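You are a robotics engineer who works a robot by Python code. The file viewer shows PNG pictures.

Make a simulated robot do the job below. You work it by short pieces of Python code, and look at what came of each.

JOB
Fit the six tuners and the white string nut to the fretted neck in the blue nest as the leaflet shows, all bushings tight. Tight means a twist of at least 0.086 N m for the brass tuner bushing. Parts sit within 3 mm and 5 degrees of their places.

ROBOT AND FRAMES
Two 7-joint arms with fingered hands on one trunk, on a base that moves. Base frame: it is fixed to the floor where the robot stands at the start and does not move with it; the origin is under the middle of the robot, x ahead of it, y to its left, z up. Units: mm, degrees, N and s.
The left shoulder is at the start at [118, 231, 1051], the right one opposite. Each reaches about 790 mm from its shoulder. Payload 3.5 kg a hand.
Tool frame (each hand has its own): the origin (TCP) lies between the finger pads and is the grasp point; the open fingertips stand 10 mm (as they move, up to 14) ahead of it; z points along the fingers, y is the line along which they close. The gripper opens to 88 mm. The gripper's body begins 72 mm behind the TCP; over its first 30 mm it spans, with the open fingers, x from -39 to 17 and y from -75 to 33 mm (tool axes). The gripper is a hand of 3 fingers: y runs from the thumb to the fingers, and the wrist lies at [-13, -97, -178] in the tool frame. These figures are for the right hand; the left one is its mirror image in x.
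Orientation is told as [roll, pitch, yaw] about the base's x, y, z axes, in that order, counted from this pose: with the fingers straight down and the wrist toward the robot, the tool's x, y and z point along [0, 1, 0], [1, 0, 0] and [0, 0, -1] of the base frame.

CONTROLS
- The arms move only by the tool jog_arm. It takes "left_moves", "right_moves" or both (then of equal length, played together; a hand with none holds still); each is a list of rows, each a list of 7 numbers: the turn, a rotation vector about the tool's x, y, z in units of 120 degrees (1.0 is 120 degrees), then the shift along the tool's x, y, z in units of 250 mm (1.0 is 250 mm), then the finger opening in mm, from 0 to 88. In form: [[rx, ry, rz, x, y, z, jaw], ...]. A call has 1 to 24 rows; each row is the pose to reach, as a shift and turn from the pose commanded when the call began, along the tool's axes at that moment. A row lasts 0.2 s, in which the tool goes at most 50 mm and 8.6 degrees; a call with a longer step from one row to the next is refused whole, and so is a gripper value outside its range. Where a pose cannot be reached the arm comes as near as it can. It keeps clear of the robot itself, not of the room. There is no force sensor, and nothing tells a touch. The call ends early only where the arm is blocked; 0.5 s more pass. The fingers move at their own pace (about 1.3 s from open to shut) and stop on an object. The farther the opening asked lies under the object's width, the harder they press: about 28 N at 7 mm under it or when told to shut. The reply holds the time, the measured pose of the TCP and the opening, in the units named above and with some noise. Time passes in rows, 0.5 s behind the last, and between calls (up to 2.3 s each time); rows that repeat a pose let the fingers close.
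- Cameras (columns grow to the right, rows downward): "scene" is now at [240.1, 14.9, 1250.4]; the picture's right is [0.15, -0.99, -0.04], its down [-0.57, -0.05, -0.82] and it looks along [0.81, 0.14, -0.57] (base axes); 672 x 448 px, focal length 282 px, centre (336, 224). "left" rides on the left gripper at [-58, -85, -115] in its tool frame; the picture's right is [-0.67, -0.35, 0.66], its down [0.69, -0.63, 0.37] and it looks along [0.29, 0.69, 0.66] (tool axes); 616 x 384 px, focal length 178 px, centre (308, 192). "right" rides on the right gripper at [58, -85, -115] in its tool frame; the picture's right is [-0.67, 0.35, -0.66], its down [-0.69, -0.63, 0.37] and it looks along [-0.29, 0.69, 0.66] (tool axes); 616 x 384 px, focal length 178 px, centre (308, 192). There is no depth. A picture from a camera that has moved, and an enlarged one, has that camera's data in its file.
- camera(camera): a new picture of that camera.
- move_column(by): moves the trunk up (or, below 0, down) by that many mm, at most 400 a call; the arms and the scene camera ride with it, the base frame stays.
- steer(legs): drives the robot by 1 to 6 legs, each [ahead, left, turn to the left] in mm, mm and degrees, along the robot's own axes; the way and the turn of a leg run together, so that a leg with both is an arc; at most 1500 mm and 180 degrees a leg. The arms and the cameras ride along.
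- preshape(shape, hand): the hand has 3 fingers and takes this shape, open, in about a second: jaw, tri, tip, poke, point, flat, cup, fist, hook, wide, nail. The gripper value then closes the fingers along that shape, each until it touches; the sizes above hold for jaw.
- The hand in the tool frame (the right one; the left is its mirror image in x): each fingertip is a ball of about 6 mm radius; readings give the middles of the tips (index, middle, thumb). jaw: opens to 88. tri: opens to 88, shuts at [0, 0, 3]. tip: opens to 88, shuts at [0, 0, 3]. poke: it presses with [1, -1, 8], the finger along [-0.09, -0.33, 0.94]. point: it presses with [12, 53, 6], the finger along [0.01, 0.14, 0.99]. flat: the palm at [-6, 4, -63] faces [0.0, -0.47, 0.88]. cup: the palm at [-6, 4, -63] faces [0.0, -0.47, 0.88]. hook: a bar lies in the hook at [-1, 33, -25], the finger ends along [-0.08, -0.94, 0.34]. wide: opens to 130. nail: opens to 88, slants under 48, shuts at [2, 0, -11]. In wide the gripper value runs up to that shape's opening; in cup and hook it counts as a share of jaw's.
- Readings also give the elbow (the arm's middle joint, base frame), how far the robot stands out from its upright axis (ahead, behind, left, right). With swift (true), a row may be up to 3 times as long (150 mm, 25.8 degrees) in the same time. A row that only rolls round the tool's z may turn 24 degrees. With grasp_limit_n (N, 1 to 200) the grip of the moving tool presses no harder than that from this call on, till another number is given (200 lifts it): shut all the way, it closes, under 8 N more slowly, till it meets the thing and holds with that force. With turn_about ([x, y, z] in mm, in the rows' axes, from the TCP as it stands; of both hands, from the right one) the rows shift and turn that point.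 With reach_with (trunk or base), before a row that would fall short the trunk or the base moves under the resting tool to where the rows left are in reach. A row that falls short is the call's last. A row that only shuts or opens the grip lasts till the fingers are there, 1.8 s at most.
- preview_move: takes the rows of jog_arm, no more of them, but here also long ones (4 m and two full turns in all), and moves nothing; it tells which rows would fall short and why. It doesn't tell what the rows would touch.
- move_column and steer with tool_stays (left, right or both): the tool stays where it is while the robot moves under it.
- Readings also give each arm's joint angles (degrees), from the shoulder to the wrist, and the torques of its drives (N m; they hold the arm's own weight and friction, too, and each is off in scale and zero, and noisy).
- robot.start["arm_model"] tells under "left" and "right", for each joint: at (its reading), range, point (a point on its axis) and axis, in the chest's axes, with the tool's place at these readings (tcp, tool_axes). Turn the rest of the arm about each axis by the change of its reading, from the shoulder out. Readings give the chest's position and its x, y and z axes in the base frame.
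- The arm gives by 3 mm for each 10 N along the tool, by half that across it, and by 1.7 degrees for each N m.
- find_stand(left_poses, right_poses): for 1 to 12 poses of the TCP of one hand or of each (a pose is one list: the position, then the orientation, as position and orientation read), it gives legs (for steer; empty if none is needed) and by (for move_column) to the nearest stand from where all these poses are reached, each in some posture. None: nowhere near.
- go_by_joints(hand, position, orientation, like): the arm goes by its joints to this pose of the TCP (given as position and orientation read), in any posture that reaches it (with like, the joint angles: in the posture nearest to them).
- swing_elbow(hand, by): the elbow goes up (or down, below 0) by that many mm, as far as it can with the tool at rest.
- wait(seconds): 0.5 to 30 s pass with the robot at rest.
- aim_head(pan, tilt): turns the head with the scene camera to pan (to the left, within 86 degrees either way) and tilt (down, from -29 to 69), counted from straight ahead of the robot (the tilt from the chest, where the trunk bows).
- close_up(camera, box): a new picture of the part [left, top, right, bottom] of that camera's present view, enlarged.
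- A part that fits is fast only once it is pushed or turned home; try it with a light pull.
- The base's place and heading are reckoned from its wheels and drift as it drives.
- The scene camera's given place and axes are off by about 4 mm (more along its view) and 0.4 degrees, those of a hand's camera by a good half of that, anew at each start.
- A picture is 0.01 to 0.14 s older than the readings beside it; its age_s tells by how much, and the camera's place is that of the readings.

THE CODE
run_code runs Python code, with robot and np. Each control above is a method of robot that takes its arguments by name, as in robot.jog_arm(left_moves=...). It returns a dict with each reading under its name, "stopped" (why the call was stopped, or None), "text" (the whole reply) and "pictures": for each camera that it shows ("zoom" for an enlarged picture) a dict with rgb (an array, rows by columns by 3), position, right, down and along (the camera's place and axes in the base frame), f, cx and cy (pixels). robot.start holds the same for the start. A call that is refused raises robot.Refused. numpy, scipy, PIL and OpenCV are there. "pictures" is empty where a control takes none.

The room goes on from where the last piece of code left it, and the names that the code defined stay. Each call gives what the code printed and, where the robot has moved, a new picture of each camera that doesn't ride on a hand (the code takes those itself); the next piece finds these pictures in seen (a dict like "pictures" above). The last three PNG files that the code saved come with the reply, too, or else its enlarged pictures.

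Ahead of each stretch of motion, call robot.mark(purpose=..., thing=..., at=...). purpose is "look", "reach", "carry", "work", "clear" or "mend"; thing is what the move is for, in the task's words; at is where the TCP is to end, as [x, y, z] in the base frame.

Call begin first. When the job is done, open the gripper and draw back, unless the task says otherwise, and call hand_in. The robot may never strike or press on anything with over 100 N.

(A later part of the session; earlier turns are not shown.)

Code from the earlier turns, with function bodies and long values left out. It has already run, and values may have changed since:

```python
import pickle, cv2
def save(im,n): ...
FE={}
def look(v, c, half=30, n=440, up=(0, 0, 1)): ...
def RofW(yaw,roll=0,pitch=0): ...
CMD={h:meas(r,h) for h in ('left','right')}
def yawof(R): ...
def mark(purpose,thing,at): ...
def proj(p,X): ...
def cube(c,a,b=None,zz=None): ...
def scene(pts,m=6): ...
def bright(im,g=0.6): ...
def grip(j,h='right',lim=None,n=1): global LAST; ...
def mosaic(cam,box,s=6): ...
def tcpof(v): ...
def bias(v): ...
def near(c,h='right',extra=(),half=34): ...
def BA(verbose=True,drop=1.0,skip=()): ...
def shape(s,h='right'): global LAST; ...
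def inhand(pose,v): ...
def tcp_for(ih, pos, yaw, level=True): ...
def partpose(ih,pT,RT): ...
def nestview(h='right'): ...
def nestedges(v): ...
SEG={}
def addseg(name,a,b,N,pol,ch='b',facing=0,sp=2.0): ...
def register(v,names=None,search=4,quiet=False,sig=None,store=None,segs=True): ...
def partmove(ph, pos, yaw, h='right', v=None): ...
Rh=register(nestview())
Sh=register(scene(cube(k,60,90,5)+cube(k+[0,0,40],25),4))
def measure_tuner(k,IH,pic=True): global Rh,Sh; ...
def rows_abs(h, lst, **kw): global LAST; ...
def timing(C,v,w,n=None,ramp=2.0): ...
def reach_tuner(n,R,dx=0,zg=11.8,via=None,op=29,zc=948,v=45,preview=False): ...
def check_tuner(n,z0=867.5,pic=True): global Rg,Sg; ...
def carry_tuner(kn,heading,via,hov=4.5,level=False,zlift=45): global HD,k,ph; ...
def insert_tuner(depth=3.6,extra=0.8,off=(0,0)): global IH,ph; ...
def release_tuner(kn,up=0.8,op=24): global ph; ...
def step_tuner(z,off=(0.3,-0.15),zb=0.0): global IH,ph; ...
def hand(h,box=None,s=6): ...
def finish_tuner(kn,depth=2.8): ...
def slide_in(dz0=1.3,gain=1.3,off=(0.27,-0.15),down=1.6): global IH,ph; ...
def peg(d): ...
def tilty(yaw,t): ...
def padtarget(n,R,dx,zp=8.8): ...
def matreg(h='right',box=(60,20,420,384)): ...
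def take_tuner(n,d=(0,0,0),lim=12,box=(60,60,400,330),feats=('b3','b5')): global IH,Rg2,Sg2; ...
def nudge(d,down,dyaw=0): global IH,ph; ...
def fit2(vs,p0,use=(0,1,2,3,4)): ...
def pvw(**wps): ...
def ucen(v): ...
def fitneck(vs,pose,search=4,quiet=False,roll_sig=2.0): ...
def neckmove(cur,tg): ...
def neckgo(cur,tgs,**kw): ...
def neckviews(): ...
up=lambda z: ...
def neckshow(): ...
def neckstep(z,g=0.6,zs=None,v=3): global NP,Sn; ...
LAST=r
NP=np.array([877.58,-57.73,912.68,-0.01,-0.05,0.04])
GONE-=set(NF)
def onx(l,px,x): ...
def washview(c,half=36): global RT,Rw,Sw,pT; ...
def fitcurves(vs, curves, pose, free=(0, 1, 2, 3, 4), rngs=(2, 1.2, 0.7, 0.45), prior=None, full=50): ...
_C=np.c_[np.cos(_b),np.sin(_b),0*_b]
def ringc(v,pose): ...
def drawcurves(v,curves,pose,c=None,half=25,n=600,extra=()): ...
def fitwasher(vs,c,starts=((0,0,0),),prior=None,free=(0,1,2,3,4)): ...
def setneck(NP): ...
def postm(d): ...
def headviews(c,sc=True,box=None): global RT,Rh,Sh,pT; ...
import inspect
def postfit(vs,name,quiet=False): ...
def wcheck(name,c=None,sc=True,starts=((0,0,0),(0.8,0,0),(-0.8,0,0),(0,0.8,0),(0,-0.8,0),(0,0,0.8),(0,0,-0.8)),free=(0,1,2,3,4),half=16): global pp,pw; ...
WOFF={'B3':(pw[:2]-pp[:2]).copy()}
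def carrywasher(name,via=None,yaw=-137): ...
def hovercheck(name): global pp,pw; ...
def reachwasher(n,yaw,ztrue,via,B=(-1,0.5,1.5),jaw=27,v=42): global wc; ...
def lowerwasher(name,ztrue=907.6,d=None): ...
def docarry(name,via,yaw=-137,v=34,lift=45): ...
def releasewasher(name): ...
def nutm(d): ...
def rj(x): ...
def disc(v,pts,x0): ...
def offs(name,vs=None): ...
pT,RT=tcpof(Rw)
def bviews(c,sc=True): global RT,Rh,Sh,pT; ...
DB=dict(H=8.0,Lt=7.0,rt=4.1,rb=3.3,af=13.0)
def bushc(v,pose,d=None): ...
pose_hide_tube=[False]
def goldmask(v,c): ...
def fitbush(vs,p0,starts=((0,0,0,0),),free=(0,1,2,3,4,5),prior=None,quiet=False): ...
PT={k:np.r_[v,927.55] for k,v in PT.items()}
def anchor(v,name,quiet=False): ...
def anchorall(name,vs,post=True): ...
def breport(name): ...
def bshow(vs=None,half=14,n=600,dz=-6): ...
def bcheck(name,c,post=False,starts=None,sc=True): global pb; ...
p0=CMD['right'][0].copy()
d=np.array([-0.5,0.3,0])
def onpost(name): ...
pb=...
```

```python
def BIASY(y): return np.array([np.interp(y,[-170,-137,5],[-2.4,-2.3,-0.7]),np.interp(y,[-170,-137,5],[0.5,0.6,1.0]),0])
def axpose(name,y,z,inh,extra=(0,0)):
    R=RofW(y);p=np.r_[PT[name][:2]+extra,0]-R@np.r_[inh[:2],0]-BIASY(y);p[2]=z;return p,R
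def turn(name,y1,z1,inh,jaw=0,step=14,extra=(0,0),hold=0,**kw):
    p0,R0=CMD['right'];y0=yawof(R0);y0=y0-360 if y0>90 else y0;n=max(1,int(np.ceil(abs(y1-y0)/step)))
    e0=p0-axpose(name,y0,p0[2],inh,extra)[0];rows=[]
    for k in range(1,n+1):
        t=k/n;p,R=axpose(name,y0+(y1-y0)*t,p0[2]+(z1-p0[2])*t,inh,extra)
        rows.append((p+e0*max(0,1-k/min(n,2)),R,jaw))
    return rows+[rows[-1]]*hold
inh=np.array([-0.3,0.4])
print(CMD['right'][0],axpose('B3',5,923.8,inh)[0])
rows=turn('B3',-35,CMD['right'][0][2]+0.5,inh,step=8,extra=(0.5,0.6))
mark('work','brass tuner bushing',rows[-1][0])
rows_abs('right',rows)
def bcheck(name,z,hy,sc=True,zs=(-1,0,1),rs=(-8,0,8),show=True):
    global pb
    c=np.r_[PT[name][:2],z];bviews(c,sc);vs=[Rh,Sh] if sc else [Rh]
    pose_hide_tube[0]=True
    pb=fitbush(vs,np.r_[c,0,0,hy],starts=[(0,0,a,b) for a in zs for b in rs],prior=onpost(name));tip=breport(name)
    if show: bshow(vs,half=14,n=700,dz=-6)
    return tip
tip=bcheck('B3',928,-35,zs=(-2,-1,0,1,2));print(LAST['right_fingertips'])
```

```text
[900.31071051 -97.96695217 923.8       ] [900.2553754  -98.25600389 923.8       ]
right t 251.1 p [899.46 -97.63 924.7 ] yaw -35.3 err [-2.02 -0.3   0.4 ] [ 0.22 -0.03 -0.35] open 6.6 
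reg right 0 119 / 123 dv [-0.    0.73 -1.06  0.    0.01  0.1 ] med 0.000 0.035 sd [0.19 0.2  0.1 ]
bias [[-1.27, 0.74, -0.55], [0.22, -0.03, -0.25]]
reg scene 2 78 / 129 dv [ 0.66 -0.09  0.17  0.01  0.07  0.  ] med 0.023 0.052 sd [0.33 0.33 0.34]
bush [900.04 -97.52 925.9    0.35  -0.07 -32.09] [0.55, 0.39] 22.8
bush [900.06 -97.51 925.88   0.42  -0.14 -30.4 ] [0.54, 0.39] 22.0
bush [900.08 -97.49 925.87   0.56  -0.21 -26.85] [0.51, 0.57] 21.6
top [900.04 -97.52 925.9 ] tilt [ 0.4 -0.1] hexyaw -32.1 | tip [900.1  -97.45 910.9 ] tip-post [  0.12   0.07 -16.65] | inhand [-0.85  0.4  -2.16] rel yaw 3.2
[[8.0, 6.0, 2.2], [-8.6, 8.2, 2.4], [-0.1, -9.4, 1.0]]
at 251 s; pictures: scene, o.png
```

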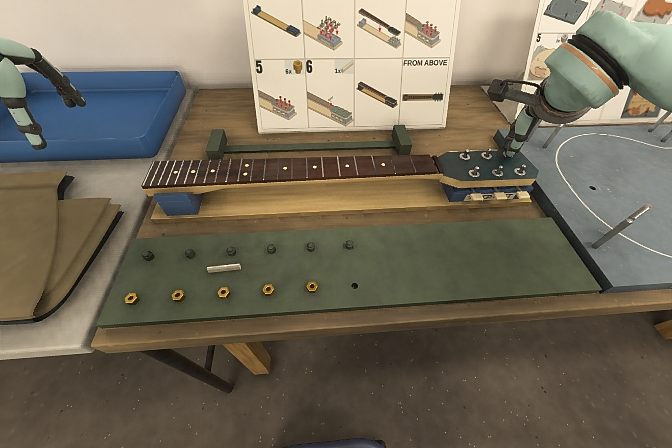

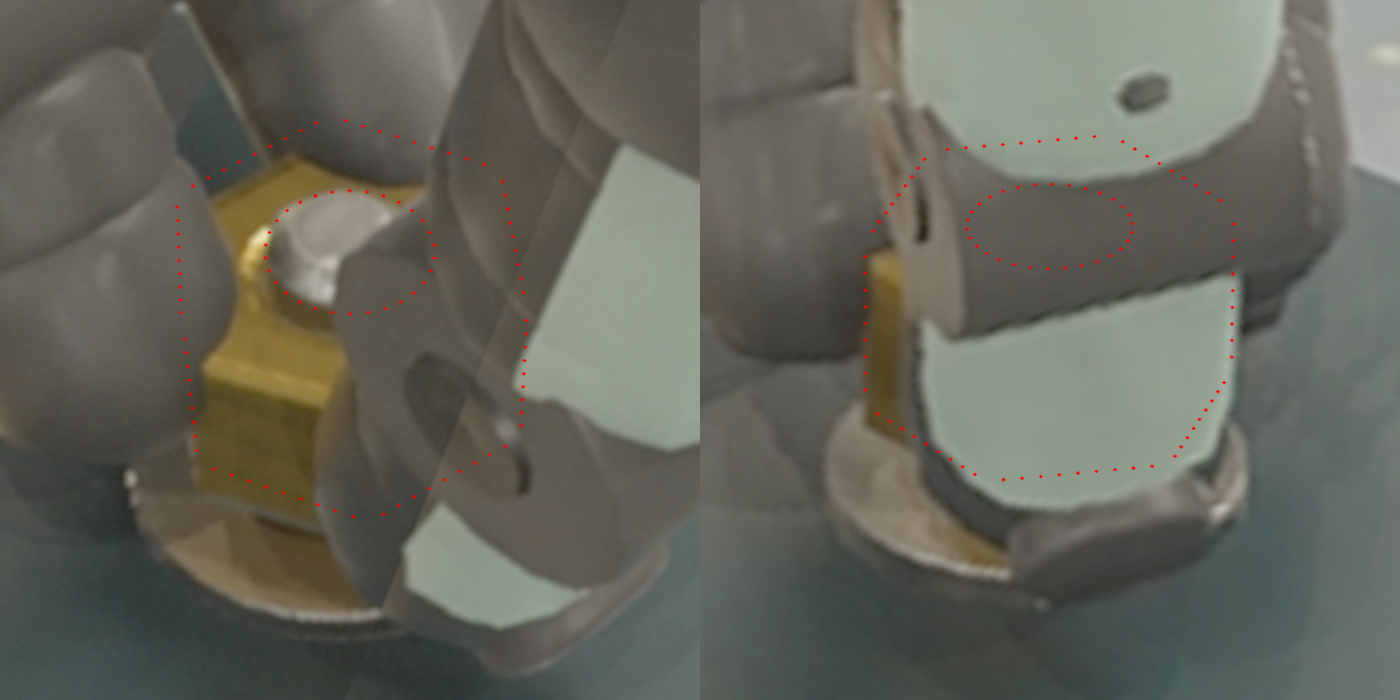

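```python
rows=turn('B3',-165,921.3,inh,step=16)
mark('work','brass tuner bushing',rows[-1][0])
rows_abs('right',rows)
def gradmap(v):
    if 'gx' not in v:
        a=cv2.GaussianBlur(v['rgb'].astype(np.float32),(0,0),1.0)
        v['gx']=cv2.Sobel(a,cv2.CV_32F,1,0)/8;v['gy']=cv2.Sobel(a,cv2.CV_32F,0,1)/8
    return v['gx'],v['gy']
def hexpts(cam,yaw,H=8.0,h=6.5):
    P=[];T=[];a=np.radians(yaw+np.arange(6)*60);ns=np.c_[np.cos(a),np.sin(a),np.zeros(6)];fac=[n@(cam-n*h)>0 for n in ns];s=np.linspace(-3.1,3.1,14)[:,None];Z=np.array([0,0,1.])
    for k,n in enumerate(ns):
        t=np.array([-n[1],n[0],0])
        if not fac[k]: P.append(n*(h-0.12)+t*s-0.1*Z);T.append(t+0*s)
        else:
            P.append(n*(h-0.08)+t*s-(H-0.1)*Z);T.append(t+0*s)
            P.append(n*(h-0.03)+t*s-0.42*Z);T.append(t+0*s)
        if fac[k] or fac[(k+1)%6]:
            P.append((n+t*np.tan(np.pi/6))*(h-0.06)+(s-H/2)*Z);T.append(Z+0*s)
    return np.concatenate(P),np.concatenate(T)
def hexsearch(vs,name,zs,ys,xy=None,quiet=False):
    c=np.r_[PT[name][:2] if xy is None else xy,0];S=np.zeros((len(vs),len(zs),len(ys)))
    for iv,v in enumerate(vs):
        goldmask(v,c+[0,0,zs.mean()]);v.pop('mask');gx,gy=gradmap(v);mm=((c+[0,0,923]-v['position'])@v['along'])/v['f']
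        for j,y in enumerate(ys):
            P,T=hexpts(v['position']-c-[0,0,zs.mean()],y);X=P[None]+c+zs[:,None,None]*np.array([0,0,1.])
            q=proj(v,X);t=proj(v,X+0.1*T)-q;t/=np.linalg.norm(t,axis=-1)[...,None];qq=(q-0.5).astype(np.float32)
            ax=cv2.remap(gx,qq[...,0],qq[...,1],cv2.INTER_LINEAR);ay=cv2.remap(gy,qq[...,0],qq[...,1],cv2.INTER_LINEAR)
            gn=np.sqrt(((ax*-t[...,1:2]+ay*t[...,0:1])**2).mean(-1));gt=np.sqrt(((ax*t[...,0:1]+ay*t[...,1:2])**2).mean(-1))
            ok=cv2.remap(v['gdist'],qq[...,0],qq[...,1],cv2.INTER_LINEAR)<0.5
            S[iv,:,j]=(np.sqrt(np.clip((gn-2*gt)/mm,0,80))*ok).sum(1)
    out=[]
    for iv,v in enumerate(vs):
        i,j=np.unravel_index(S[iv].argmax(),S[iv].shape);out.append((v['cam'],round(zs[i],2),round(ys[j],1),int(S[iv].max())))
    i,j=np.unravel_index(S.sum(0).argmax(),S[0].shape)
    if not quiet: print(out,'both',round(zs[i],2),round(ys[j],1))
    return zs[i],ys[j],out
def hexshow(vs,name,z,y,half=14,n=600,xy=None):
    c=np.r_[PT[name][:2] if xy is None else xy,z];ims=[]
    for v in vs:
        lv=look(v,c+[0,0,-4],half,n);im=bright(lv['rgb'],0.6);P,_=hexpts(v['position']-c,y)
        for q in proj(lv,P[::2]+c): cv2.circle(im,(int(q[0]*8-4),int(q[1]*8-4)),8,(255,0,0),-1,cv2.LINE_AA,3)
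        ims.append(im)
    save(np.hstack(ims),'o.png')
def hexcheck(name,sc=True,zr=(921,930)):
    global HZ,HY
    bviews(np.r_[PT[name][:2],924],sc);vs=[Rh,Sh] if sc else [Rh];y0=yawof(RT)
    HZ,HY,out=hexsearch(vs,name,np.arange(zr[0],zr[1],0.1),np.arange(-30,30,1.0)+round(y0))
    print('tcp',pT.round(2),'yaw %.1f'%y0,'axis in tool',(RT.T@(np.r_[PT[name][:2],HZ]-pT)).round(2),'rel yaw %.1f'%(HY-y0),'open',LAST['right_opening'],LAST['right_fingertips']);hexshow(vs,name,HZ,HY)
hexcheck('B3')
```

```text
right t 253.3 p [904.95 -97.09 924.8 ] yaw -165.1 err [2.12 1.13 3.5 ] [ 0.24 -0.14 -0.05] open 6.8 
reg right 0 102 / 106 dv [-2.64  0.59 -1.74  0.05  0.01  0.15] med 0.000 0.015 sd [0.19 0.21 0.22]
bias [[-0.43, 1.5, 2.22], [0.3, -0.13, 0.1]]
reg scene 2 74 / 125 dv [ 0.48 -0.06 -0.08  0.1   0.1  -0.07] med 0.016 0.047 sd [0.33 0.33 0.34]
[('right', 923.0, -152.0, 175), ('scene', 921.6, -171.0, 98)] both 923.5 -173.0
tcp [902.4  -96.73 923.52] yaw -164.9 axis in tool [0.14 2.54 0.01] rel yaw -8.1 open 6.8 [[7.7, 6.6, 2.9], [-6.4, 9.0, 2.8], [1.2, -9.1, 1.4]]
at 253 s; pictures: scene, o.png
```

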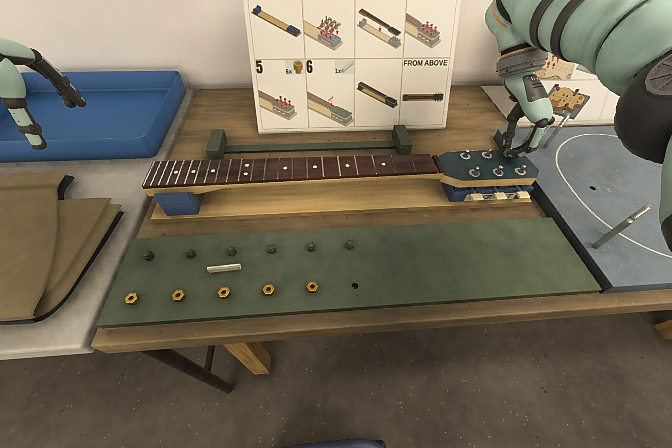

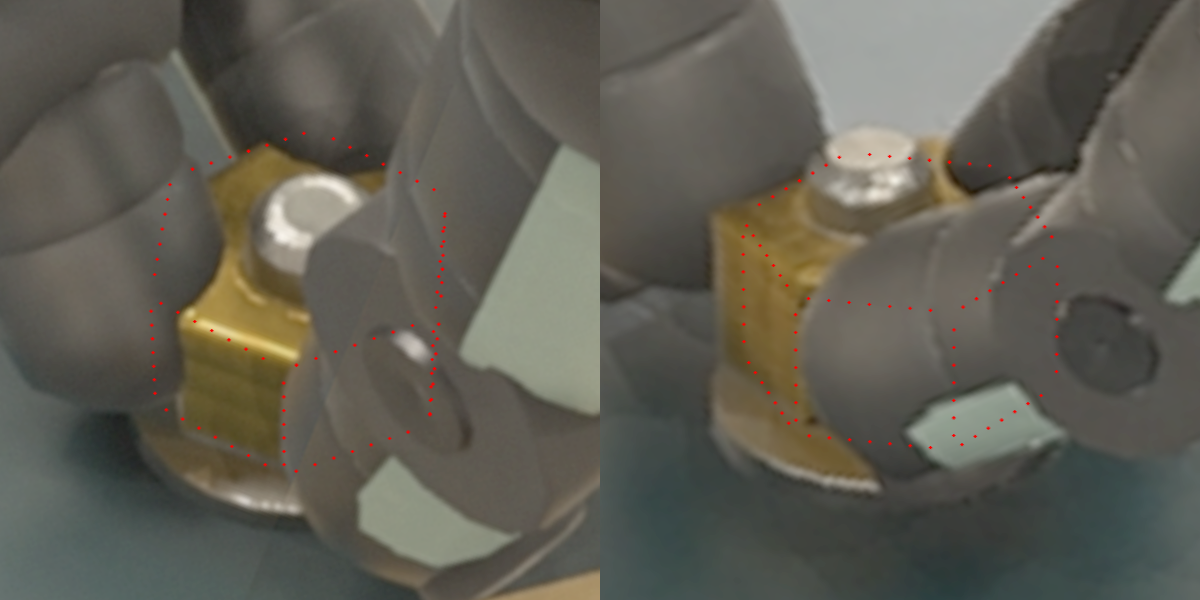

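```python
print(list(SEG.keys()),GONE)
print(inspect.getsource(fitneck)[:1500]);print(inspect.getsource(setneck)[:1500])
Sx=register(scene(cube(NP[:3]+[0,5,5],60,95,22)+cube(FE['b5'][1],9)+cube(FE['b3'][1],9),3),names=['b5','b4','b3'],segs=False)
ims=[]
for v in (Sx,Rh):
    lv=look(v,NP[:3]+[0,-10,5],70,800);im=bright(lv['rgb'],0.6)
    for n in PT:
        for q in proj(lv,np.r_[8.47*_C+np.r_[PT[n][:2]+WOFF[n],914.35],1.8*_C[::3]+PT[n]]): cv2.circle(im,(int(q[0]*8-4),int(q[1]*8-4)),6,(255,0,0),-1,cv2.LINE_AA,3)
    for n,sg in SEG.items():
        if n.split('_')[0] in GONE: continue
        for q in proj(lv,sg['P']): cv2.circle(im,(int(q[0]*8-4),int(q[1]*8-4)),6,(255,255,0),-1,cv2.LINE_AA,3)
    ims.append(im)
save(np.hstack(ims),'o.png')
```

```text
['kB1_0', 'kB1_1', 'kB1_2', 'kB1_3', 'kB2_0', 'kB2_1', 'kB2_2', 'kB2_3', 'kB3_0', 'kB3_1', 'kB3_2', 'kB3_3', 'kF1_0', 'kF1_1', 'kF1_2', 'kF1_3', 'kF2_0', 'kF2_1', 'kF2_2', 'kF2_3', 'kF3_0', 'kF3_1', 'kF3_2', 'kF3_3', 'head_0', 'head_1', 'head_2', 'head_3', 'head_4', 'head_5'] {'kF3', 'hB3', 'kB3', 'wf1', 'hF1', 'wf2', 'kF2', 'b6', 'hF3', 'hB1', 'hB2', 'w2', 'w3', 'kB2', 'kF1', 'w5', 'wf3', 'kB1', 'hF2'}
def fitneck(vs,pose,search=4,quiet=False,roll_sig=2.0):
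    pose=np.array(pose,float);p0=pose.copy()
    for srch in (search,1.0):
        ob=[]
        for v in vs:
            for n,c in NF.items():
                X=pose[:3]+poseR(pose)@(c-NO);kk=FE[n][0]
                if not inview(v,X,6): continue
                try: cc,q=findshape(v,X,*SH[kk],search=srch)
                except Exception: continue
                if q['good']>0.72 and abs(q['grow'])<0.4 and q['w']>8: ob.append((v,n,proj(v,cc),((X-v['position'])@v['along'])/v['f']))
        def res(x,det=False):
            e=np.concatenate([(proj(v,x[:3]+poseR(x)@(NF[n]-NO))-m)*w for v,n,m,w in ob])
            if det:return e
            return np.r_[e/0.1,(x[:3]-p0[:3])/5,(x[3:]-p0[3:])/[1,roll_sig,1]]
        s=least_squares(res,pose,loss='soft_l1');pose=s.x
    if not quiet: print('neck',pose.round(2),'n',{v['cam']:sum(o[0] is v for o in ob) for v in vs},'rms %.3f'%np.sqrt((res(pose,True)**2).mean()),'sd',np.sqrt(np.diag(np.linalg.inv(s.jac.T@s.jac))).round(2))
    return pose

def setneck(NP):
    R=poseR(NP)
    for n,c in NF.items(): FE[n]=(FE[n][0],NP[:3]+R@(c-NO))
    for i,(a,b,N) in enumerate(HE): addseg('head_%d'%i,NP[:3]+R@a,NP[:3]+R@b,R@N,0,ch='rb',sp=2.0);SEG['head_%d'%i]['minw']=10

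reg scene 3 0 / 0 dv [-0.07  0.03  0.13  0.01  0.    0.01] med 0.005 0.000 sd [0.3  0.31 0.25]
at 253 s; pictures: o.png
```

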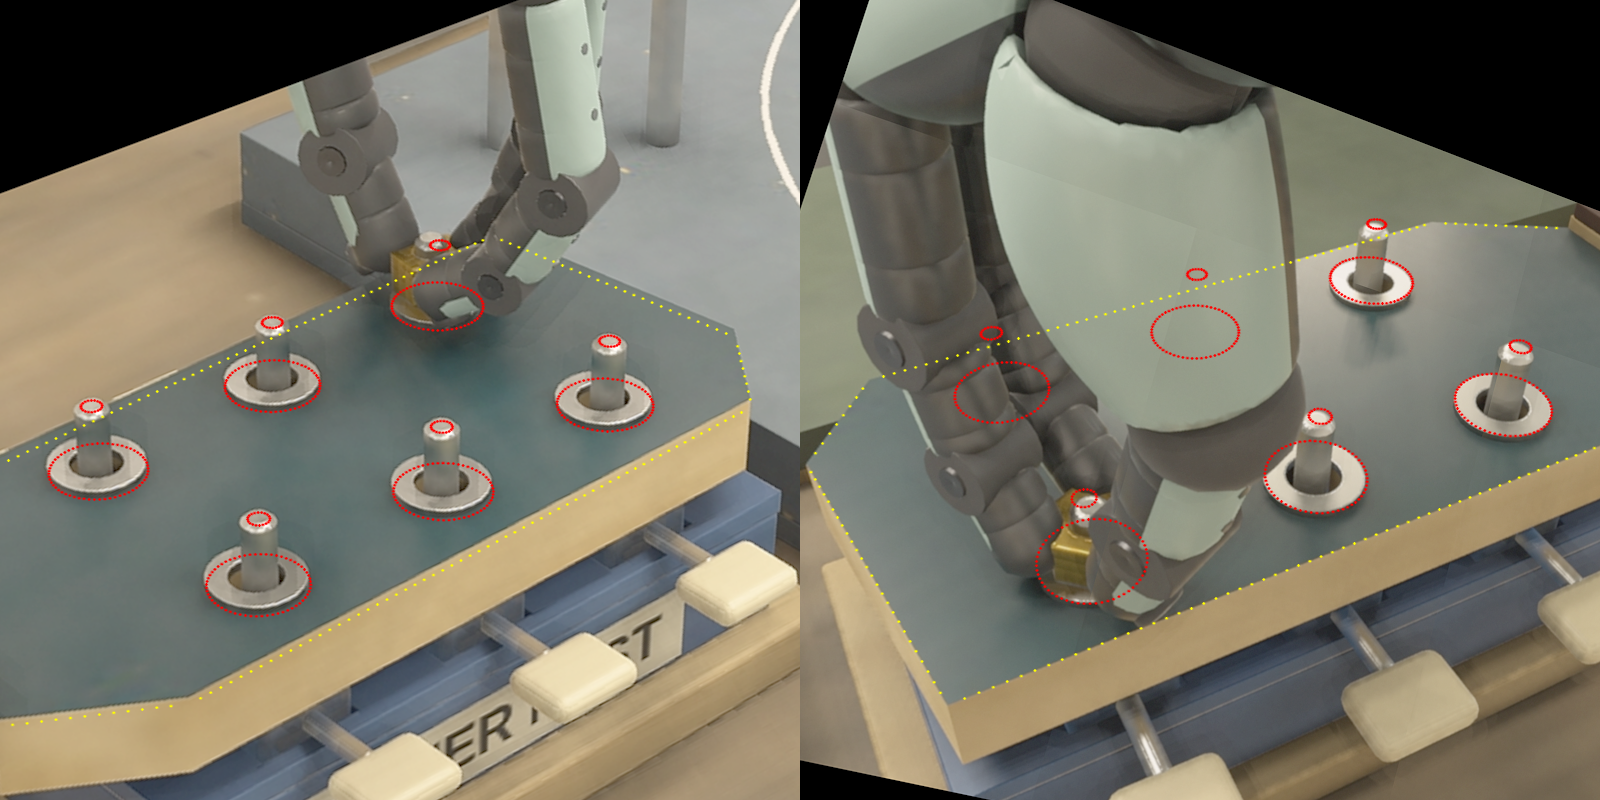

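```python
print(LAST['text'])
def pcurve(v,pose):
    cam=v['position']-pose[:3];a0=np.arctan2(cam[1],cam[0]);P=[];T=[]
    for sg in (1,-1):
        for z in np.arange(-pcurve.L,-1.4,0.6):P.append([3*np.cos(a0+sg*np.pi/2),3*np.sin(a0+sg*np.pi/2),z]);T.append([0,0,1])
    el=np.degrees(np.arctan2(cam[2],np.hypot(*cam[:2])))
    r_,z_=(2.95,-1.2) if el>45 else (1.85,0)
    for a in a0+np.pi+np.radians(np.arange(-50,51,7)):P.append([r_*np.cos(a),r_*np.sin(a),z_]);T.append([-np.sin(a),np.cos(a),0])
    return np.array(P,float),np.array(T,float)
pcurve.L=9
for n in PT:
    if n=='B3':continue
    q,sc=fitcurves([Sx],pcurve,np.r_[PT[n],0,0,0],free=(1,2),rngs=(1.5,1.0,0.6,0.45),full=30)
    w,sw=fitcurves([Sx],ringc,np.r_[PT[n][:2]+WOFF[n],915.3,0,0,0],free=(1,2),rngs=(1.5,1.0,0.6,0.45))
    print(n,'post',(q[:3]-PT[n]).round(2),sc,'washer',(w[:3]-np.r_[PT[n][:2]+WOFF[n],914.35]).round(2),sw)
save(np.hstack([bright(look(Sx,np.array([880,-80,905.]),45,800)['rgb'],0.6),bright(look(Rh,np.array([915,-85,905.]),42,800)['rgb'],0.6)]),'o.png')
```

```text
time: 253.3
left_position: [969.3, 392.8, 1012.1]
left_orientation: [-0.1, -0.1, -10.7]
left_opening: 79.7
left_shape: jaw
left_fingertips: [[-4.9, 46.0, 3.0], [9.4, 46.3, 3.7], [0.2, -46.1, 1.8]]
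left_joint angles: [83.3, 84.8, -38.6, 104.3, 108.6, -99.2, 71.1]
left_joint torques: [9.94, 6.34, 5.33, -0.91, -0.09, 0.29, 0.03]
left_elbow: [692.4, 623.6, 1084.4]
right_position: [870.5, -265.7, 924.8]
right_orientation: [-0.2, 0.2, -175.9]
right_opening: 6.8
right_shape: tri
right_fingertips: [[7.7, 6.6, 2.9], [-6.4, 9.0, 2.8], [1.2, -9.1, 1.4]]
right_joint angles: [119.1, 42.4, -132.6, 30.4, -119.7, 164.9, -90.7]
right_joint torques: [20.02, 1.67, 1.89, -4.86, -0.24, -0.24, 0.08]
right_elbow: [679.7, -181.3, 1119.6]
right joints allow a turn about the tool's z of: [0.0, -170.0]
trunk travel left (down, up): [-125.0, 330.0]
robot x, y, heading: [338.5, 184.2, -10.9]
stands out: [751.0, 261.0, 562.0, 398.0]
chest position: [396.8, 178.4, 1037.0]
chest axes: [[0.9415, -0.1777, -0.2863], [0.1853, 0.9827, -0.0006], [0.2814, -0.0525, 0.9581]]
head pan, tilt: [-5.0, 35.9]
B2 post [0.   0.05 0.44] [0.71] washer [0.   0.06 1.7 ] [0.8]
B1 post [0.   0.02 0.48] [0.75] washer [0.   0.33 1.88] [0.86]
F3 post [0.   0.02 0.35] [0.88] washer [0.   0.56 1.83] [0.85]
F2 post [0.   0.01 0.62] [0.92] washer [0.   0.47 2.19] [0.84]
F1 post [0.   0.1  0.62] [0.86] washer [0.   0.4  2.01] [0.83]
at 253 s; pictures: o.png
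```

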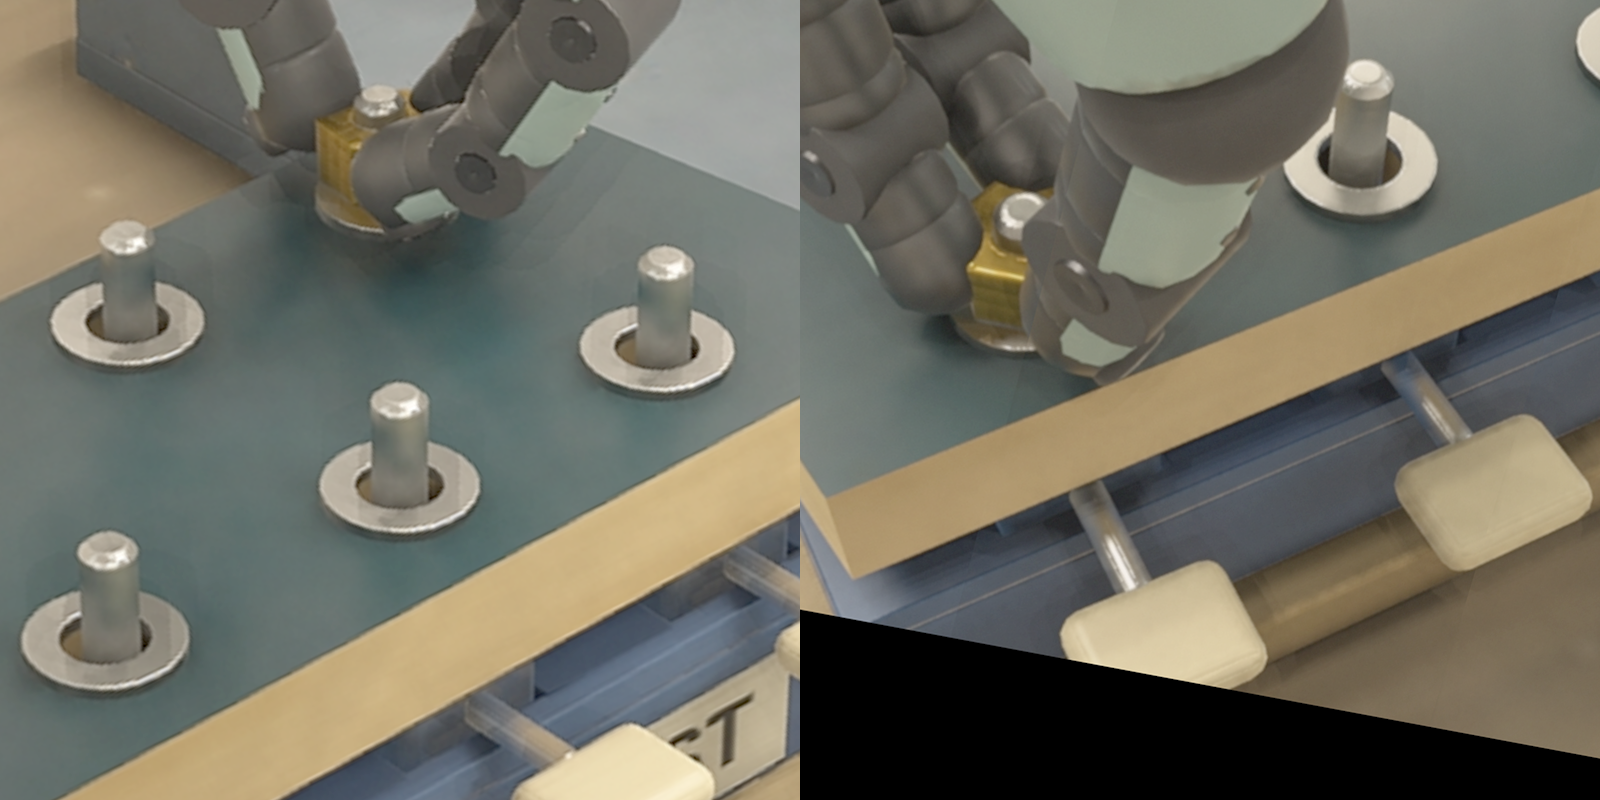

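```python
p0=CMD['right'][0].copy()
mark('mend','brass tuner bushing',p0+[-2.5,-0.5,0.5])
rows_abs('right',[(p0+[-1.5,-0.3,0.2],None,0),(p0+[-2.5,-0.5,0.5],None,0)])
grip(24)
def neckstate(show=True):
    global Sx
    names=[n for n in ('b5','b4','b3','b2','b1') if n not in GONE][:3]
    pts=cube(NP[:3]+[0,5,5],60,95,22)
    for n in names: pts+=cube(FE[n][1],9)
    Sx=scene(pts,3)
    if names: Sx=register(Sx,names=names,segs=False)
    for n in PT:
        q,sc=fitcurves([Sx],pcurve,np.r_[PT[n]+[0,0,0.4],0,0,0],free=(1,2),rngs=(1.5,1.0,0.6,0.45),full=30)
        out=[fitcurves([Sx],ringc,np.r_[PT[n][:2]+WOFF[n],z,0,0,0],free=(1,2),rngs=(1.2,0.8,0.6,0.45)) for z in (914.7,915.8)];w,sw=max(out,key=lambda x:x[1][0])
        print(n,'post',(q[1:3]-PT[n][1:]).round(2),sc,'washer',(w[:3]-np.r_[PT[n][:2]+WOFF[n],914.35])[1:].round(2),sw)
    if show: save(bright(look(Sx,NP[:3]+[0,-5,0],72,1100)['rgb'][200:950],0.6),'o2.png')
neckstate()
hexcheck('B3')
```

```text
right t 253.9 p [902.71 -97.62 924.  ] yaw -165.1 err [2.38 1.1  2.2 ] [ 0.05 -0.19 -0.05] open 6.9 
right t 255.3 p [901.77 -97.49 924.3 ] yaw -165.1 err [1.44 1.23 2.5 ] [ 0.15 -0.17 -0.05] open 24.7 
[[7.2, 19.0, 3.1], [-6.3, 18.2, 3.6], [-0.6, -18.1, 1.9]]
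reg scene 3 0 / 0 dv [-0.11 -0.04  0.25  0.   -0.    0.  ] med 0.006 0.000 sd [0.3  0.31 0.25]
B3 post [0.02 0.28] [0.56] washer [0.04 0.4 ] [0.33]
B2 post [0.02 0.46] [0.69] washer [-0.36  0.05] [0.77]
B1 post [0.08 0.57] [0.8] washer [-0.02  0.36] [0.86]
F3 post [-0.01  0.4 ] [0.71] washer [0.05 0.13] [0.85]
F2 post [-0.    0.69] [0.84] washer [0.07 0.64] [0.87]
F1 post [0.09 0.69] [0.86] washer [0.05 0.57] [0.86]
reg right 0 93 / 100 dv [-1.69  0.65  0.11 -0.    0.01  0.  ] med 0.000 0.015 sd [0.21 0.21 0.22]
bias [[0.22, 1.04, 2.53], [0.14, -0.16, -0.05]]
reg scene 2 115 / 133 dv [ 0.85 -0.14  0.41  0.02  0.1  -0.  ] med 0.023 0.056 sd [0.28 0.33 0.35]
[('right', 925.7, -161.0, 1072), ('scene', 924.3, -161.0, 701)] both 925.4 -162.0
tcp [900.55 -97.68 924.33] yaw -165.0 axis in tool [-0.31  0.5  -1.07] rel yaw 3.0 open 24.7 [[7.2, 19.0, 3.1], [-6.3, 18.2, 3.6], [-0.6, -18.1, 1.9]]
at 255 s; pictures: scene, o2.png, o.png
```

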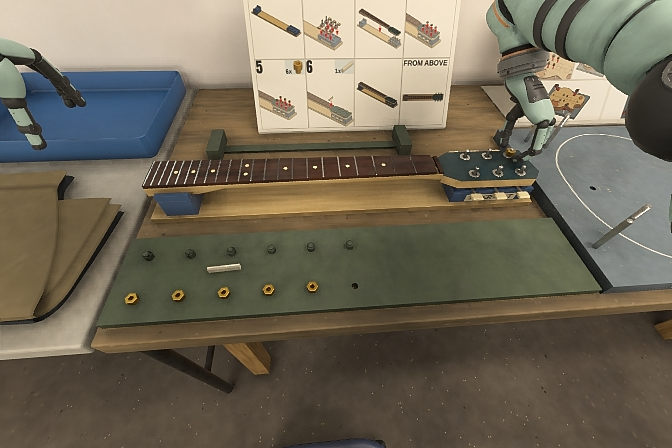

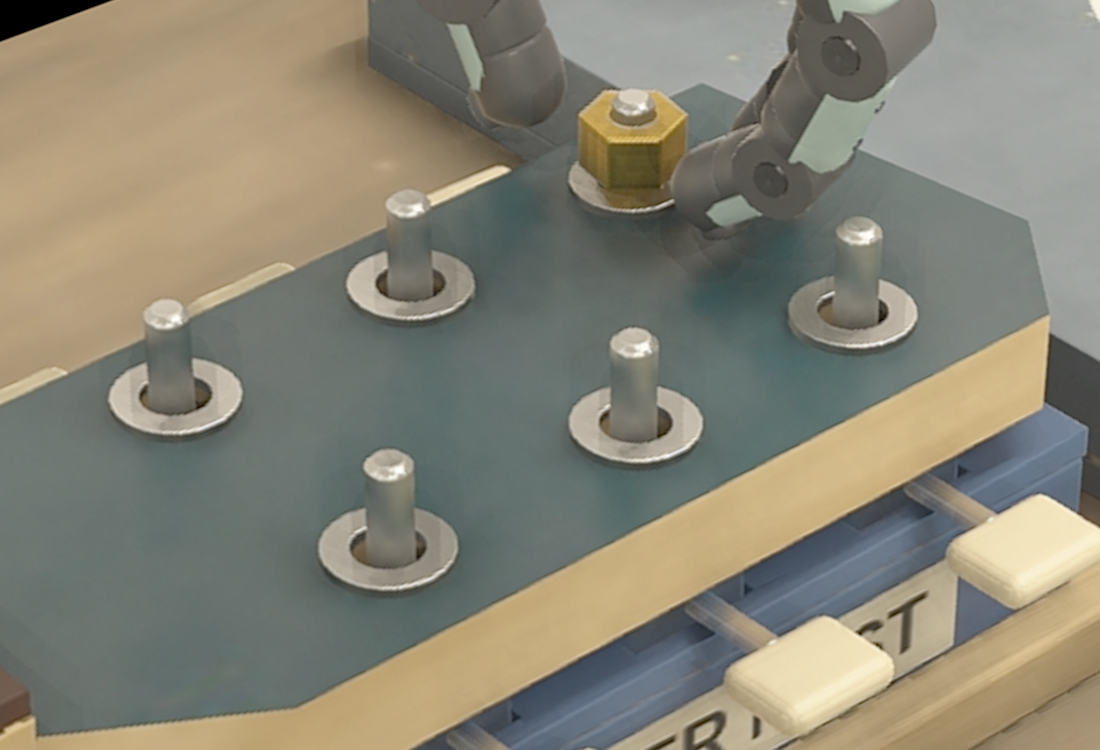

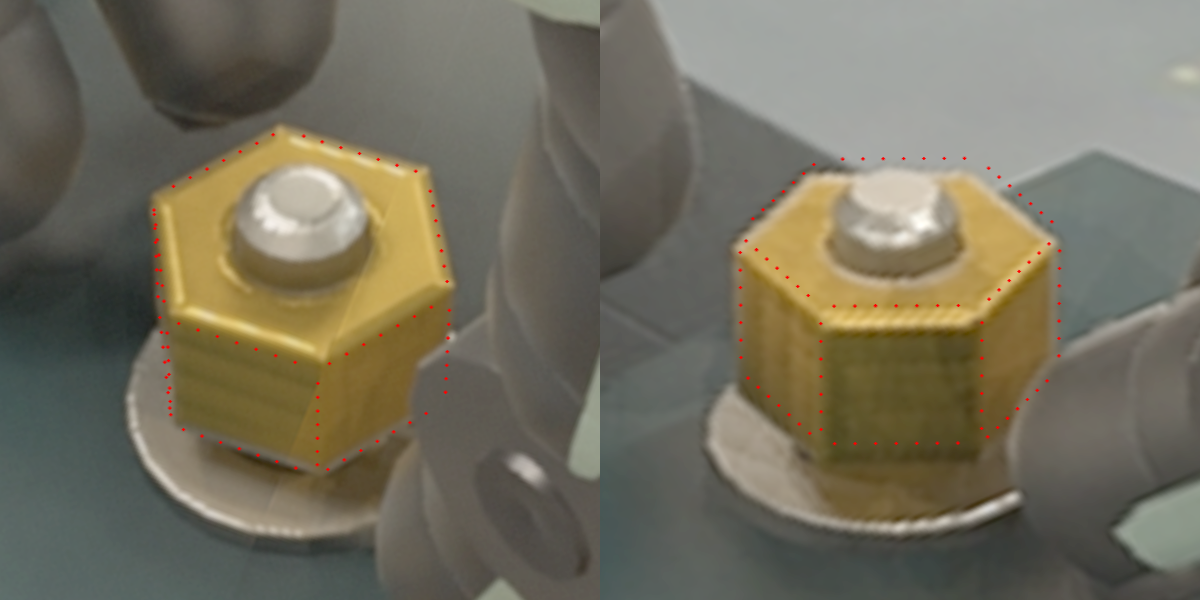

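```python
p0=CMD['right'][0].copy()
for y in (10,15,20,25,30):
    print(y,pvw(right=[(p0,-100,22),(p0,-40,22),(p0,y,22)])[1])
```

```text
10 every row is in reach
15 every row is in reach
20 right hand would fall short: row 23 (row 23: joint 3, 6 at its end (1 is at the shoulder); short by 3.0 mm and 166.0 degrees; another posture of the arm reaches the last pose; with reach_with the robot looks for a place from which the rows are in reach)
25 right hand would fall short: row 23 (row 23: joint 3, 6 at its end (1 is at the shoulder); short by 2.0 mm and 169.0 degrees; another posture of the arm reaches the last pose; with reach_with the robot looks for a place from which the rows are in reach)
30 right hand would fall short: row 23 (row 23: joint 3, 6 at its end (1 is at the shoulder); short by 2.0 mm and 166.0 degrees; another posture of the arm reaches the last pose; with reach_with the robot looks for a place from which the rows are in reach)
at 255 s; pictures: scene
```

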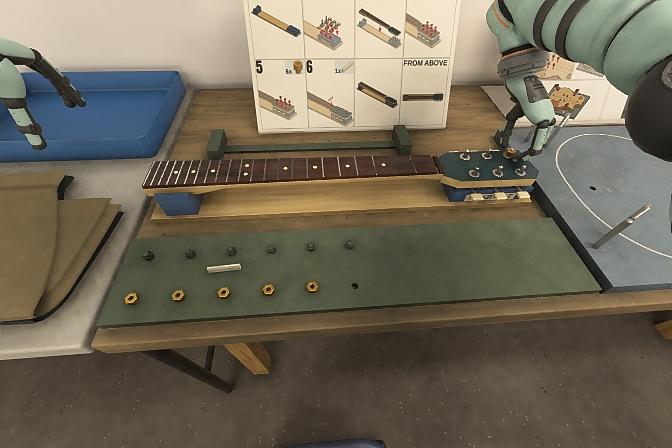

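```python
def BIASY(y): return np.array([np.interp(y,[-165,-150,-137,5],[0.2,-1.5,-2.1,-0.7]),np.interp(y,[-165,-137,5],[1.0,0.5,1.0]),0])
inh=np.array([-0.2,0.4])
rows=turn('B3',-41,922.3,inh,jaw=22,step=20)
mark('work','brass tuner bushing',rows[-1][0])
rows_abs('right',rows)
hexcheck('B3',sc=False)
p0=CMD['right'][0].copy()
for y in (10,15,20,25,30,40):
    print(y,pvw(right=[(p0,y,22)])[1])
for y in (-150,-155,-160,-165):
    print(y,pvw(right=[(p0,y,22)])[1])
print(LAST['right_joint angles'],LAST["right joints allow a turn about the tool's z of"])
```

```text
right t 257.2 p [899.25 -97.06 923.9 ] yaw -40.9 err [-1.72  0.88  1.6 ] [-0.28 -0.02  0.15] open 21.7 
reg right 0 128 / 129 dv [-0.51 -0.11 -1.02 -0.01  0.01  0.03] med 0.000 0.024 sd [0.19 0.19 0.09]
bias [[-2.2, 1.06, 0.9], [-0.3, -0.01, 0.18]]
[('right', 923.7, -39.0, 1124)] both 923.7 -39.0
tcp [898.76 -96.88 923.2 ] yaw -40.8 axis in tool [ 0.31  1.34 -0.5 ] rel yaw 1.8 open 21.7 [[7.6, 16.2, 3.6], [-6.7, 17.5, 4.0], [-0.6, -18.1, 1.9]]
10 every row is in reach
15 every row is in reach
20 right hand would fall short: row 8 (row 8: joint 7 at its end (1 is at the shoulder); short by 0.0 mm and 7.0 degrees; another posture of the arm reaches the last pose; with reach_with the robot looks for a place from which the rows are in reach)
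25 right hand would fall short: row 8, 9 (row 8: joint 7 at its end (1 is at the shoulder); short by 0.0 mm and 4.0 degrees; another posture of the arm reaches the last pose; with reach_with the robot looks for a place from which the rows are in reach)
30 right hand would fall short: row 8, 9 (row 8: joint 7 at its end (1 is at the shoulder); short by 1.0 mm and 9.0 degrees; another posture of the arm reaches the last pose; with reach_with the robot looks for a place from which the rows are in reach)
40 right hand would fall short: row 8, 9, 10 (row 8: joint 7 at its end (1 is at the shoulder); short by 1.0 mm and 10.0 degrees; another posture of the arm reaches the last pose; with reach_with the robot looks for a place from which the rows are in reach)
-150 every row is in reach
-155 every row is in reach
-160 every row is in reach
-165 every row is in reach
[127.6, 81.1, -112.7, 104.0, -132.7, 85.7, -111.9] [130.0, -50.0]
at 257 s; pictures: scene, o.png
```

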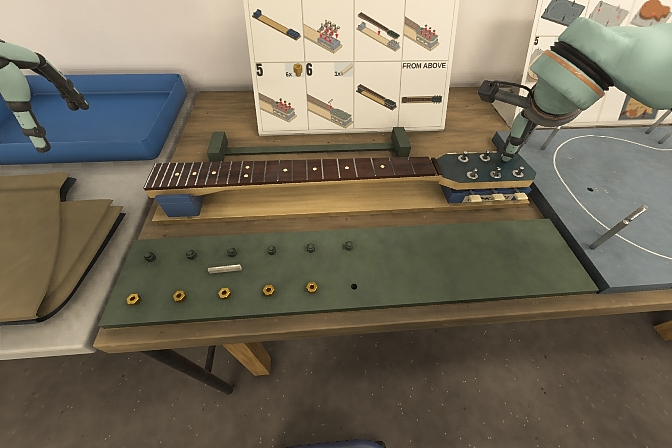

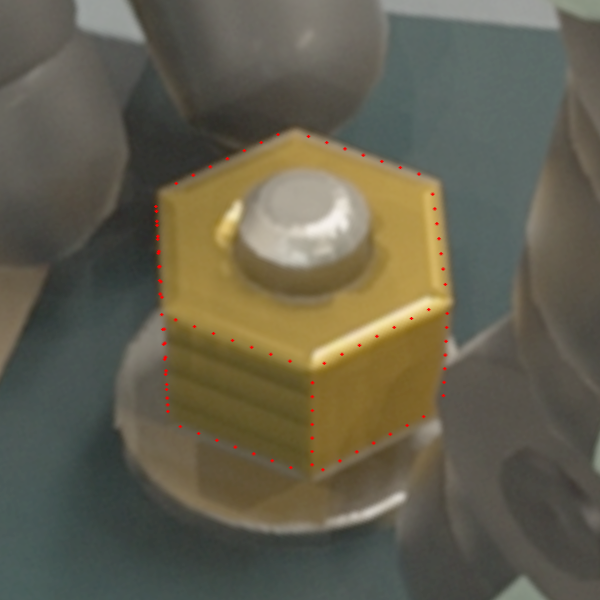

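```python
def ptop(v,pose):
    cam=v['position']-pose[:3];a0=np.arctan2(cam[1],cam[0]);P=[];T=[]
    for sg in (1,-1):
        for z in np.arange(-ptop.L,-1.3,0.3):P.append([3*np.cos(a0+sg*np.pi/2),3*np.sin(a0+sg*np.pi/2),z]);T.append([0,0,1])
    el=np.degrees(np.arctan2(cam[2],np.hypot(*cam[:2])))
    r_,z_,sp=(2.97,-1.2,80) if el>40 else (1.85,0,50)
    for a in a0+np.pi+np.radians(np.arange(-sp,sp+1,7)):P.append([r_*np.cos(a),r_*np.sin(a),z_]);T.append([-np.sin(a),np.cos(a),0])
    return np.array(P,float),np.array(T,float)
ptop.L=2.6
def axisfit(v,name):
    out=[]
    for d in ((0,0),(0.8,0),(-0.8,0),(0,0.8),(0,-0.8)):
        q,sc=fitcurves([v],ptop,np.r_[AX[name]+d,927.55,0,0,0],free=(0,1),rngs=(0.9,0.6,0.4),full=40);out.append((sc[0],q))
    sc,q=max(out,key=lambda x:x[0]);return q[:2],sc
AX={n:PT[n][:2].copy() for n in PT}
def hexcheck(name,sc=False,zr=(921,930),fresh=True):
    global HZ,HY,HXY
    if fresh: bviews(np.r_[PT[name][:2],924],sc)
    vs=[Rh,Sh] if sc else [Rh];y0=yawof(RT);ims=[]
    for v in vs[::-1]:
        xy,s_=axisfit(v,name)
        HZ,HY,out=hexsearch([v],name,np.arange(zr[0],zr[1],0.05),np.arange(-30,30,1.0)+round(y0),xy=xy,quiet=True);HXY=xy
        print(v['cam'],'axis',xy.round(2),s_,'hex z %.2f yaw %.0f score %d'%(HZ,HY,out[0][3]))
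        c=np.r_[xy,HZ];lv=look(v,c+[0,0,-3],14,560);im=bright(lv['rgb'],0.6);P,_=hexpts(v['position']-c,HY)
        for q in proj(lv,np.r_[P[::2]+c,ptop(v,np.r_[xy,927.55])[0]+np.r_[xy,927.55]]): cv2.circle(im,(int(q[0]*8-4),int(q[1]*8-4)),8,(255,0,0),-1,cv2.LINE_AA,3)
        ims.append(im)
    print('tcp',pT.round(2),'yaw %.1f'%y0,'axis in tool',(RT.T@(np.r_[HXY,HZ]-pT)).round(2),'rel yaw %.1f'%(HY-y0),'open',LAST['right_opening'],LAST['right_fingertips'])
    save(np.hstack(ims),'o.png')
hexcheck('B3',fresh=False)
```

```text
right axis [899.53 -96.55] 0.82 hex z 924.80 yaw -39 score 1101
tcp [898.76 -96.88 923.2 ] yaw -40.8 axis in tool [ 0.75  0.37 -1.6 ] rel yaw 1.8 open 21.7 [[7.6, 16.2, 3.6], [-6.7, 17.5, 4.0], [-0.6, -18.1, 1.9]]
at 257 s; pictures: o.png
```

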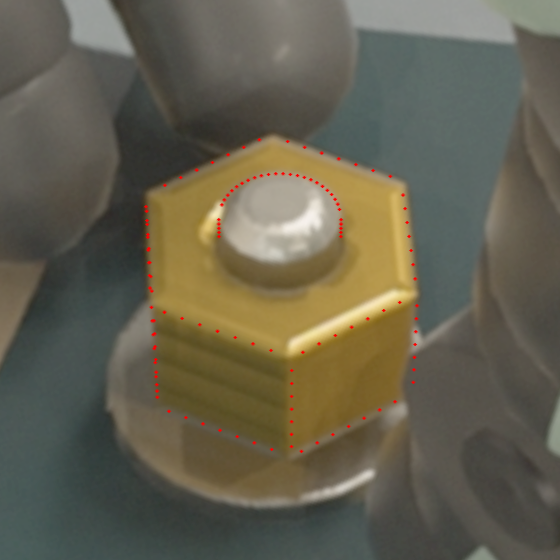

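```python
grip(0,lim=6)
rows=turn('B3',-141,921.8,inh,jaw=0,step=17)
mark('work','brass tuner bushing',rows[-1][0])
rows_abs('right',rows)
neckstate()
hexcheck('B3')
```

```text
right t 258.4 p [899.   -98.43 923.1 ] yaw -41.1 err [-1.96 -0.49  0.8 ] [ 0.    0.   -0.15] open 5.3 
[[8.0, 6.3, 3.7], [-7.1, 9.3, 3.1], [0.0, -11.8, 1.6]]
right t 259.9 p [901.41 -98.28 924.9 ] yaw -141.3 err [-0.92 -0.28  3.1 ] [ 0.    0.   -0.25] open 5.4 
reg scene 3 0 / 0 dv [-0.05  0.01  0.16  0.   -0.    0.  ] med 0.004 0.000 sd [0.3  0.31 0.25]
B3 post [1.72 1.65] [0.62] washer [0.26 0.38] [0.29]
B2 post [0.   0.46] [0.74] washer [0.11 1.17] [0.81]
B1 post [0.04 0.52] [0.79] washer [0.37 1.4 ] [0.86]
F3 post [-0.01  0.37] [0.86] washer [0.57 1.24] [0.87]
F2 post [-0.01  0.65] [0.9] washer [0.5  1.66] [0.86]
F1 post [0.08 0.64] [0.82] washer [0.46 1.52] [0.86]
reg right 0 107 / 118 dv [-1.19  1.45 -0.89  0.03 -0.02 -0.  ] med 0.000 0.017 sd [0.18 0.26 0.21]
bias [[-1.71, 0.99, 1.28], [0.03, -0.02, -0.25]]
right axis [899.41 -97.69] 0.82 hex z 923.15 yaw -122 score 215
tcp [900.62 -97.01 923.08] yaw -141.3 axis in tool [-0.22  1.38 -0.07] rel yaw 19.3 open 5.4 [[8.0, 6.3, 3.7], [-7.1, 9.3, 3.1], [-0.1, -10.9, 1.7]]
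at 260 s; pictures: scene, o2.png, o.png
```

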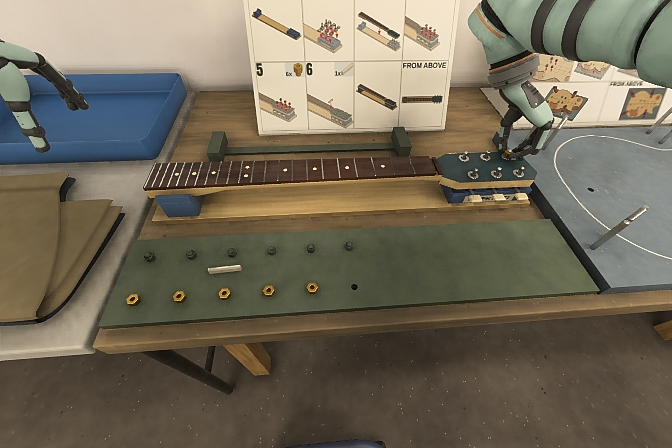

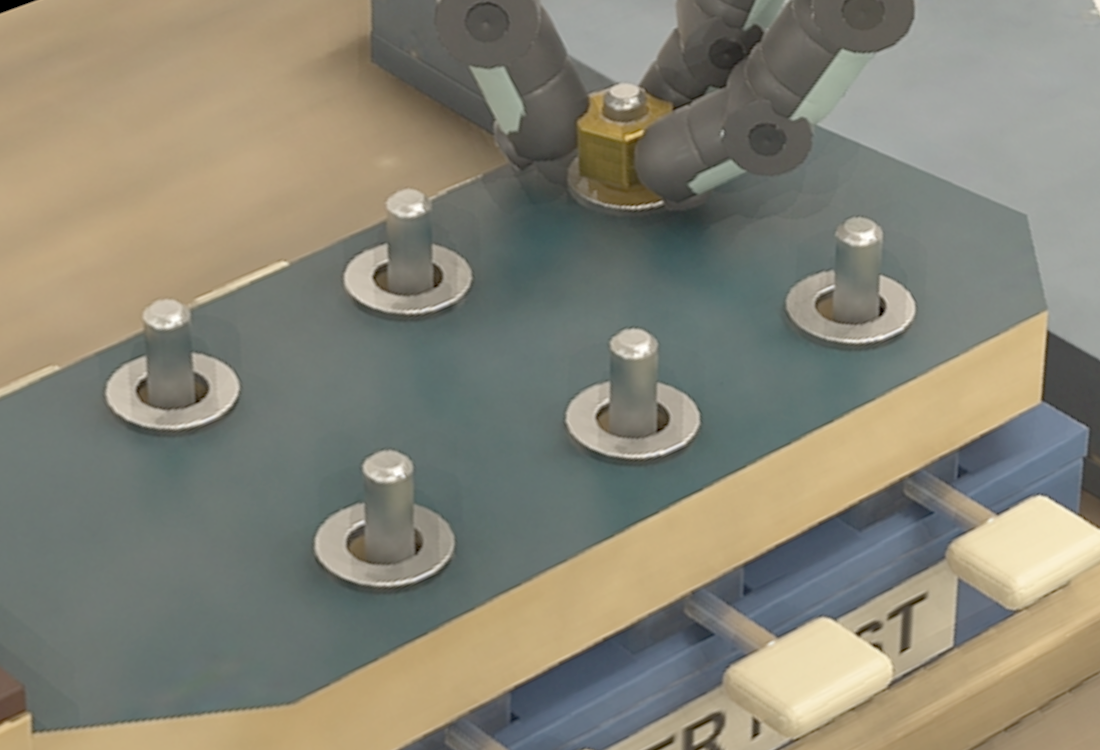

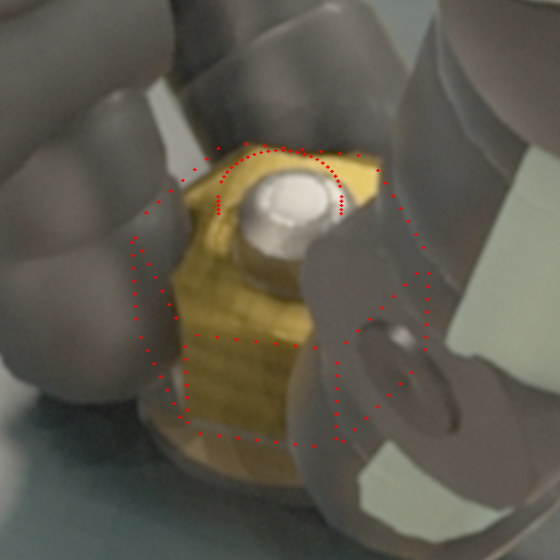

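```python
grip(22)
neckstate(False)
hexcheck('B3',sc=True)
```

```text
right t 262.0 p [899.96 -98.66 923.1 ] yaw -141.0 err [-2.37 -0.66  1.3 ] [-0.06  0.08  0.05] open 23.6 
[[6.7, 17.3, 2.2], [-6.2, 17.1, 3.0], [0.2, -18.6, 2.5]]
reg scene 3 0 / 0 dv [-0.06  0.04  0.21  0.01 -0.    0.01] med 0.005 0.000 sd [0.3  0.31 0.25]
B3 post [0.27 0.25] [0.6] washer [ 0.11 -0.43] [0.59]
B2 post [-0.   0.5] [0.61] washer [-0.03  0.21] [0.8]
B1 post [0.  0.5] [0.79] washer [0.28 0.52] [0.82]
F3 post [-0.01  0.35] [0.66] washer [0.43 0.33] [0.86]
F2 post [-0.01  0.66] [0.9] washer [0.39 0.83] [0.86]
F1 post [0.07 0.67] [0.83] washer [0.36 0.75] [0.86]
reg right 0 84 / 107 dv [-1.51  0.43  0.58  0.02 -0.02  0.02] med 0.000 0.026 sd [0.2  0.26 0.25]
bias [[-2.85, -0.06, 1.87], [-0.04, 0.06, 0.07]]
reg scene 2 114 / 131 dv [ 0.86 -0.16  0.39  0.03  0.11 -0.01] med 0.023 0.064 sd [0.28 0.33 0.35]
scene axis [899.68 -96.93] 1.0 hex z 924.25 yaw -131 score 845
right axis [899.49 -97.29] 0.91 hex z 924.85 yaw -132 score 680
tcp [899.49 -98.06 923.67] yaw -140.9 axis in tool [-0.59 -0.48 -1.18] rel yaw 8.9 open 23.6 [[6.7, 17.3, 2.2], [-6.2, 17.1, 3.0], [0.2, -18.6, 2.5]]
at 262 s; pictures: scene, o.png
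```

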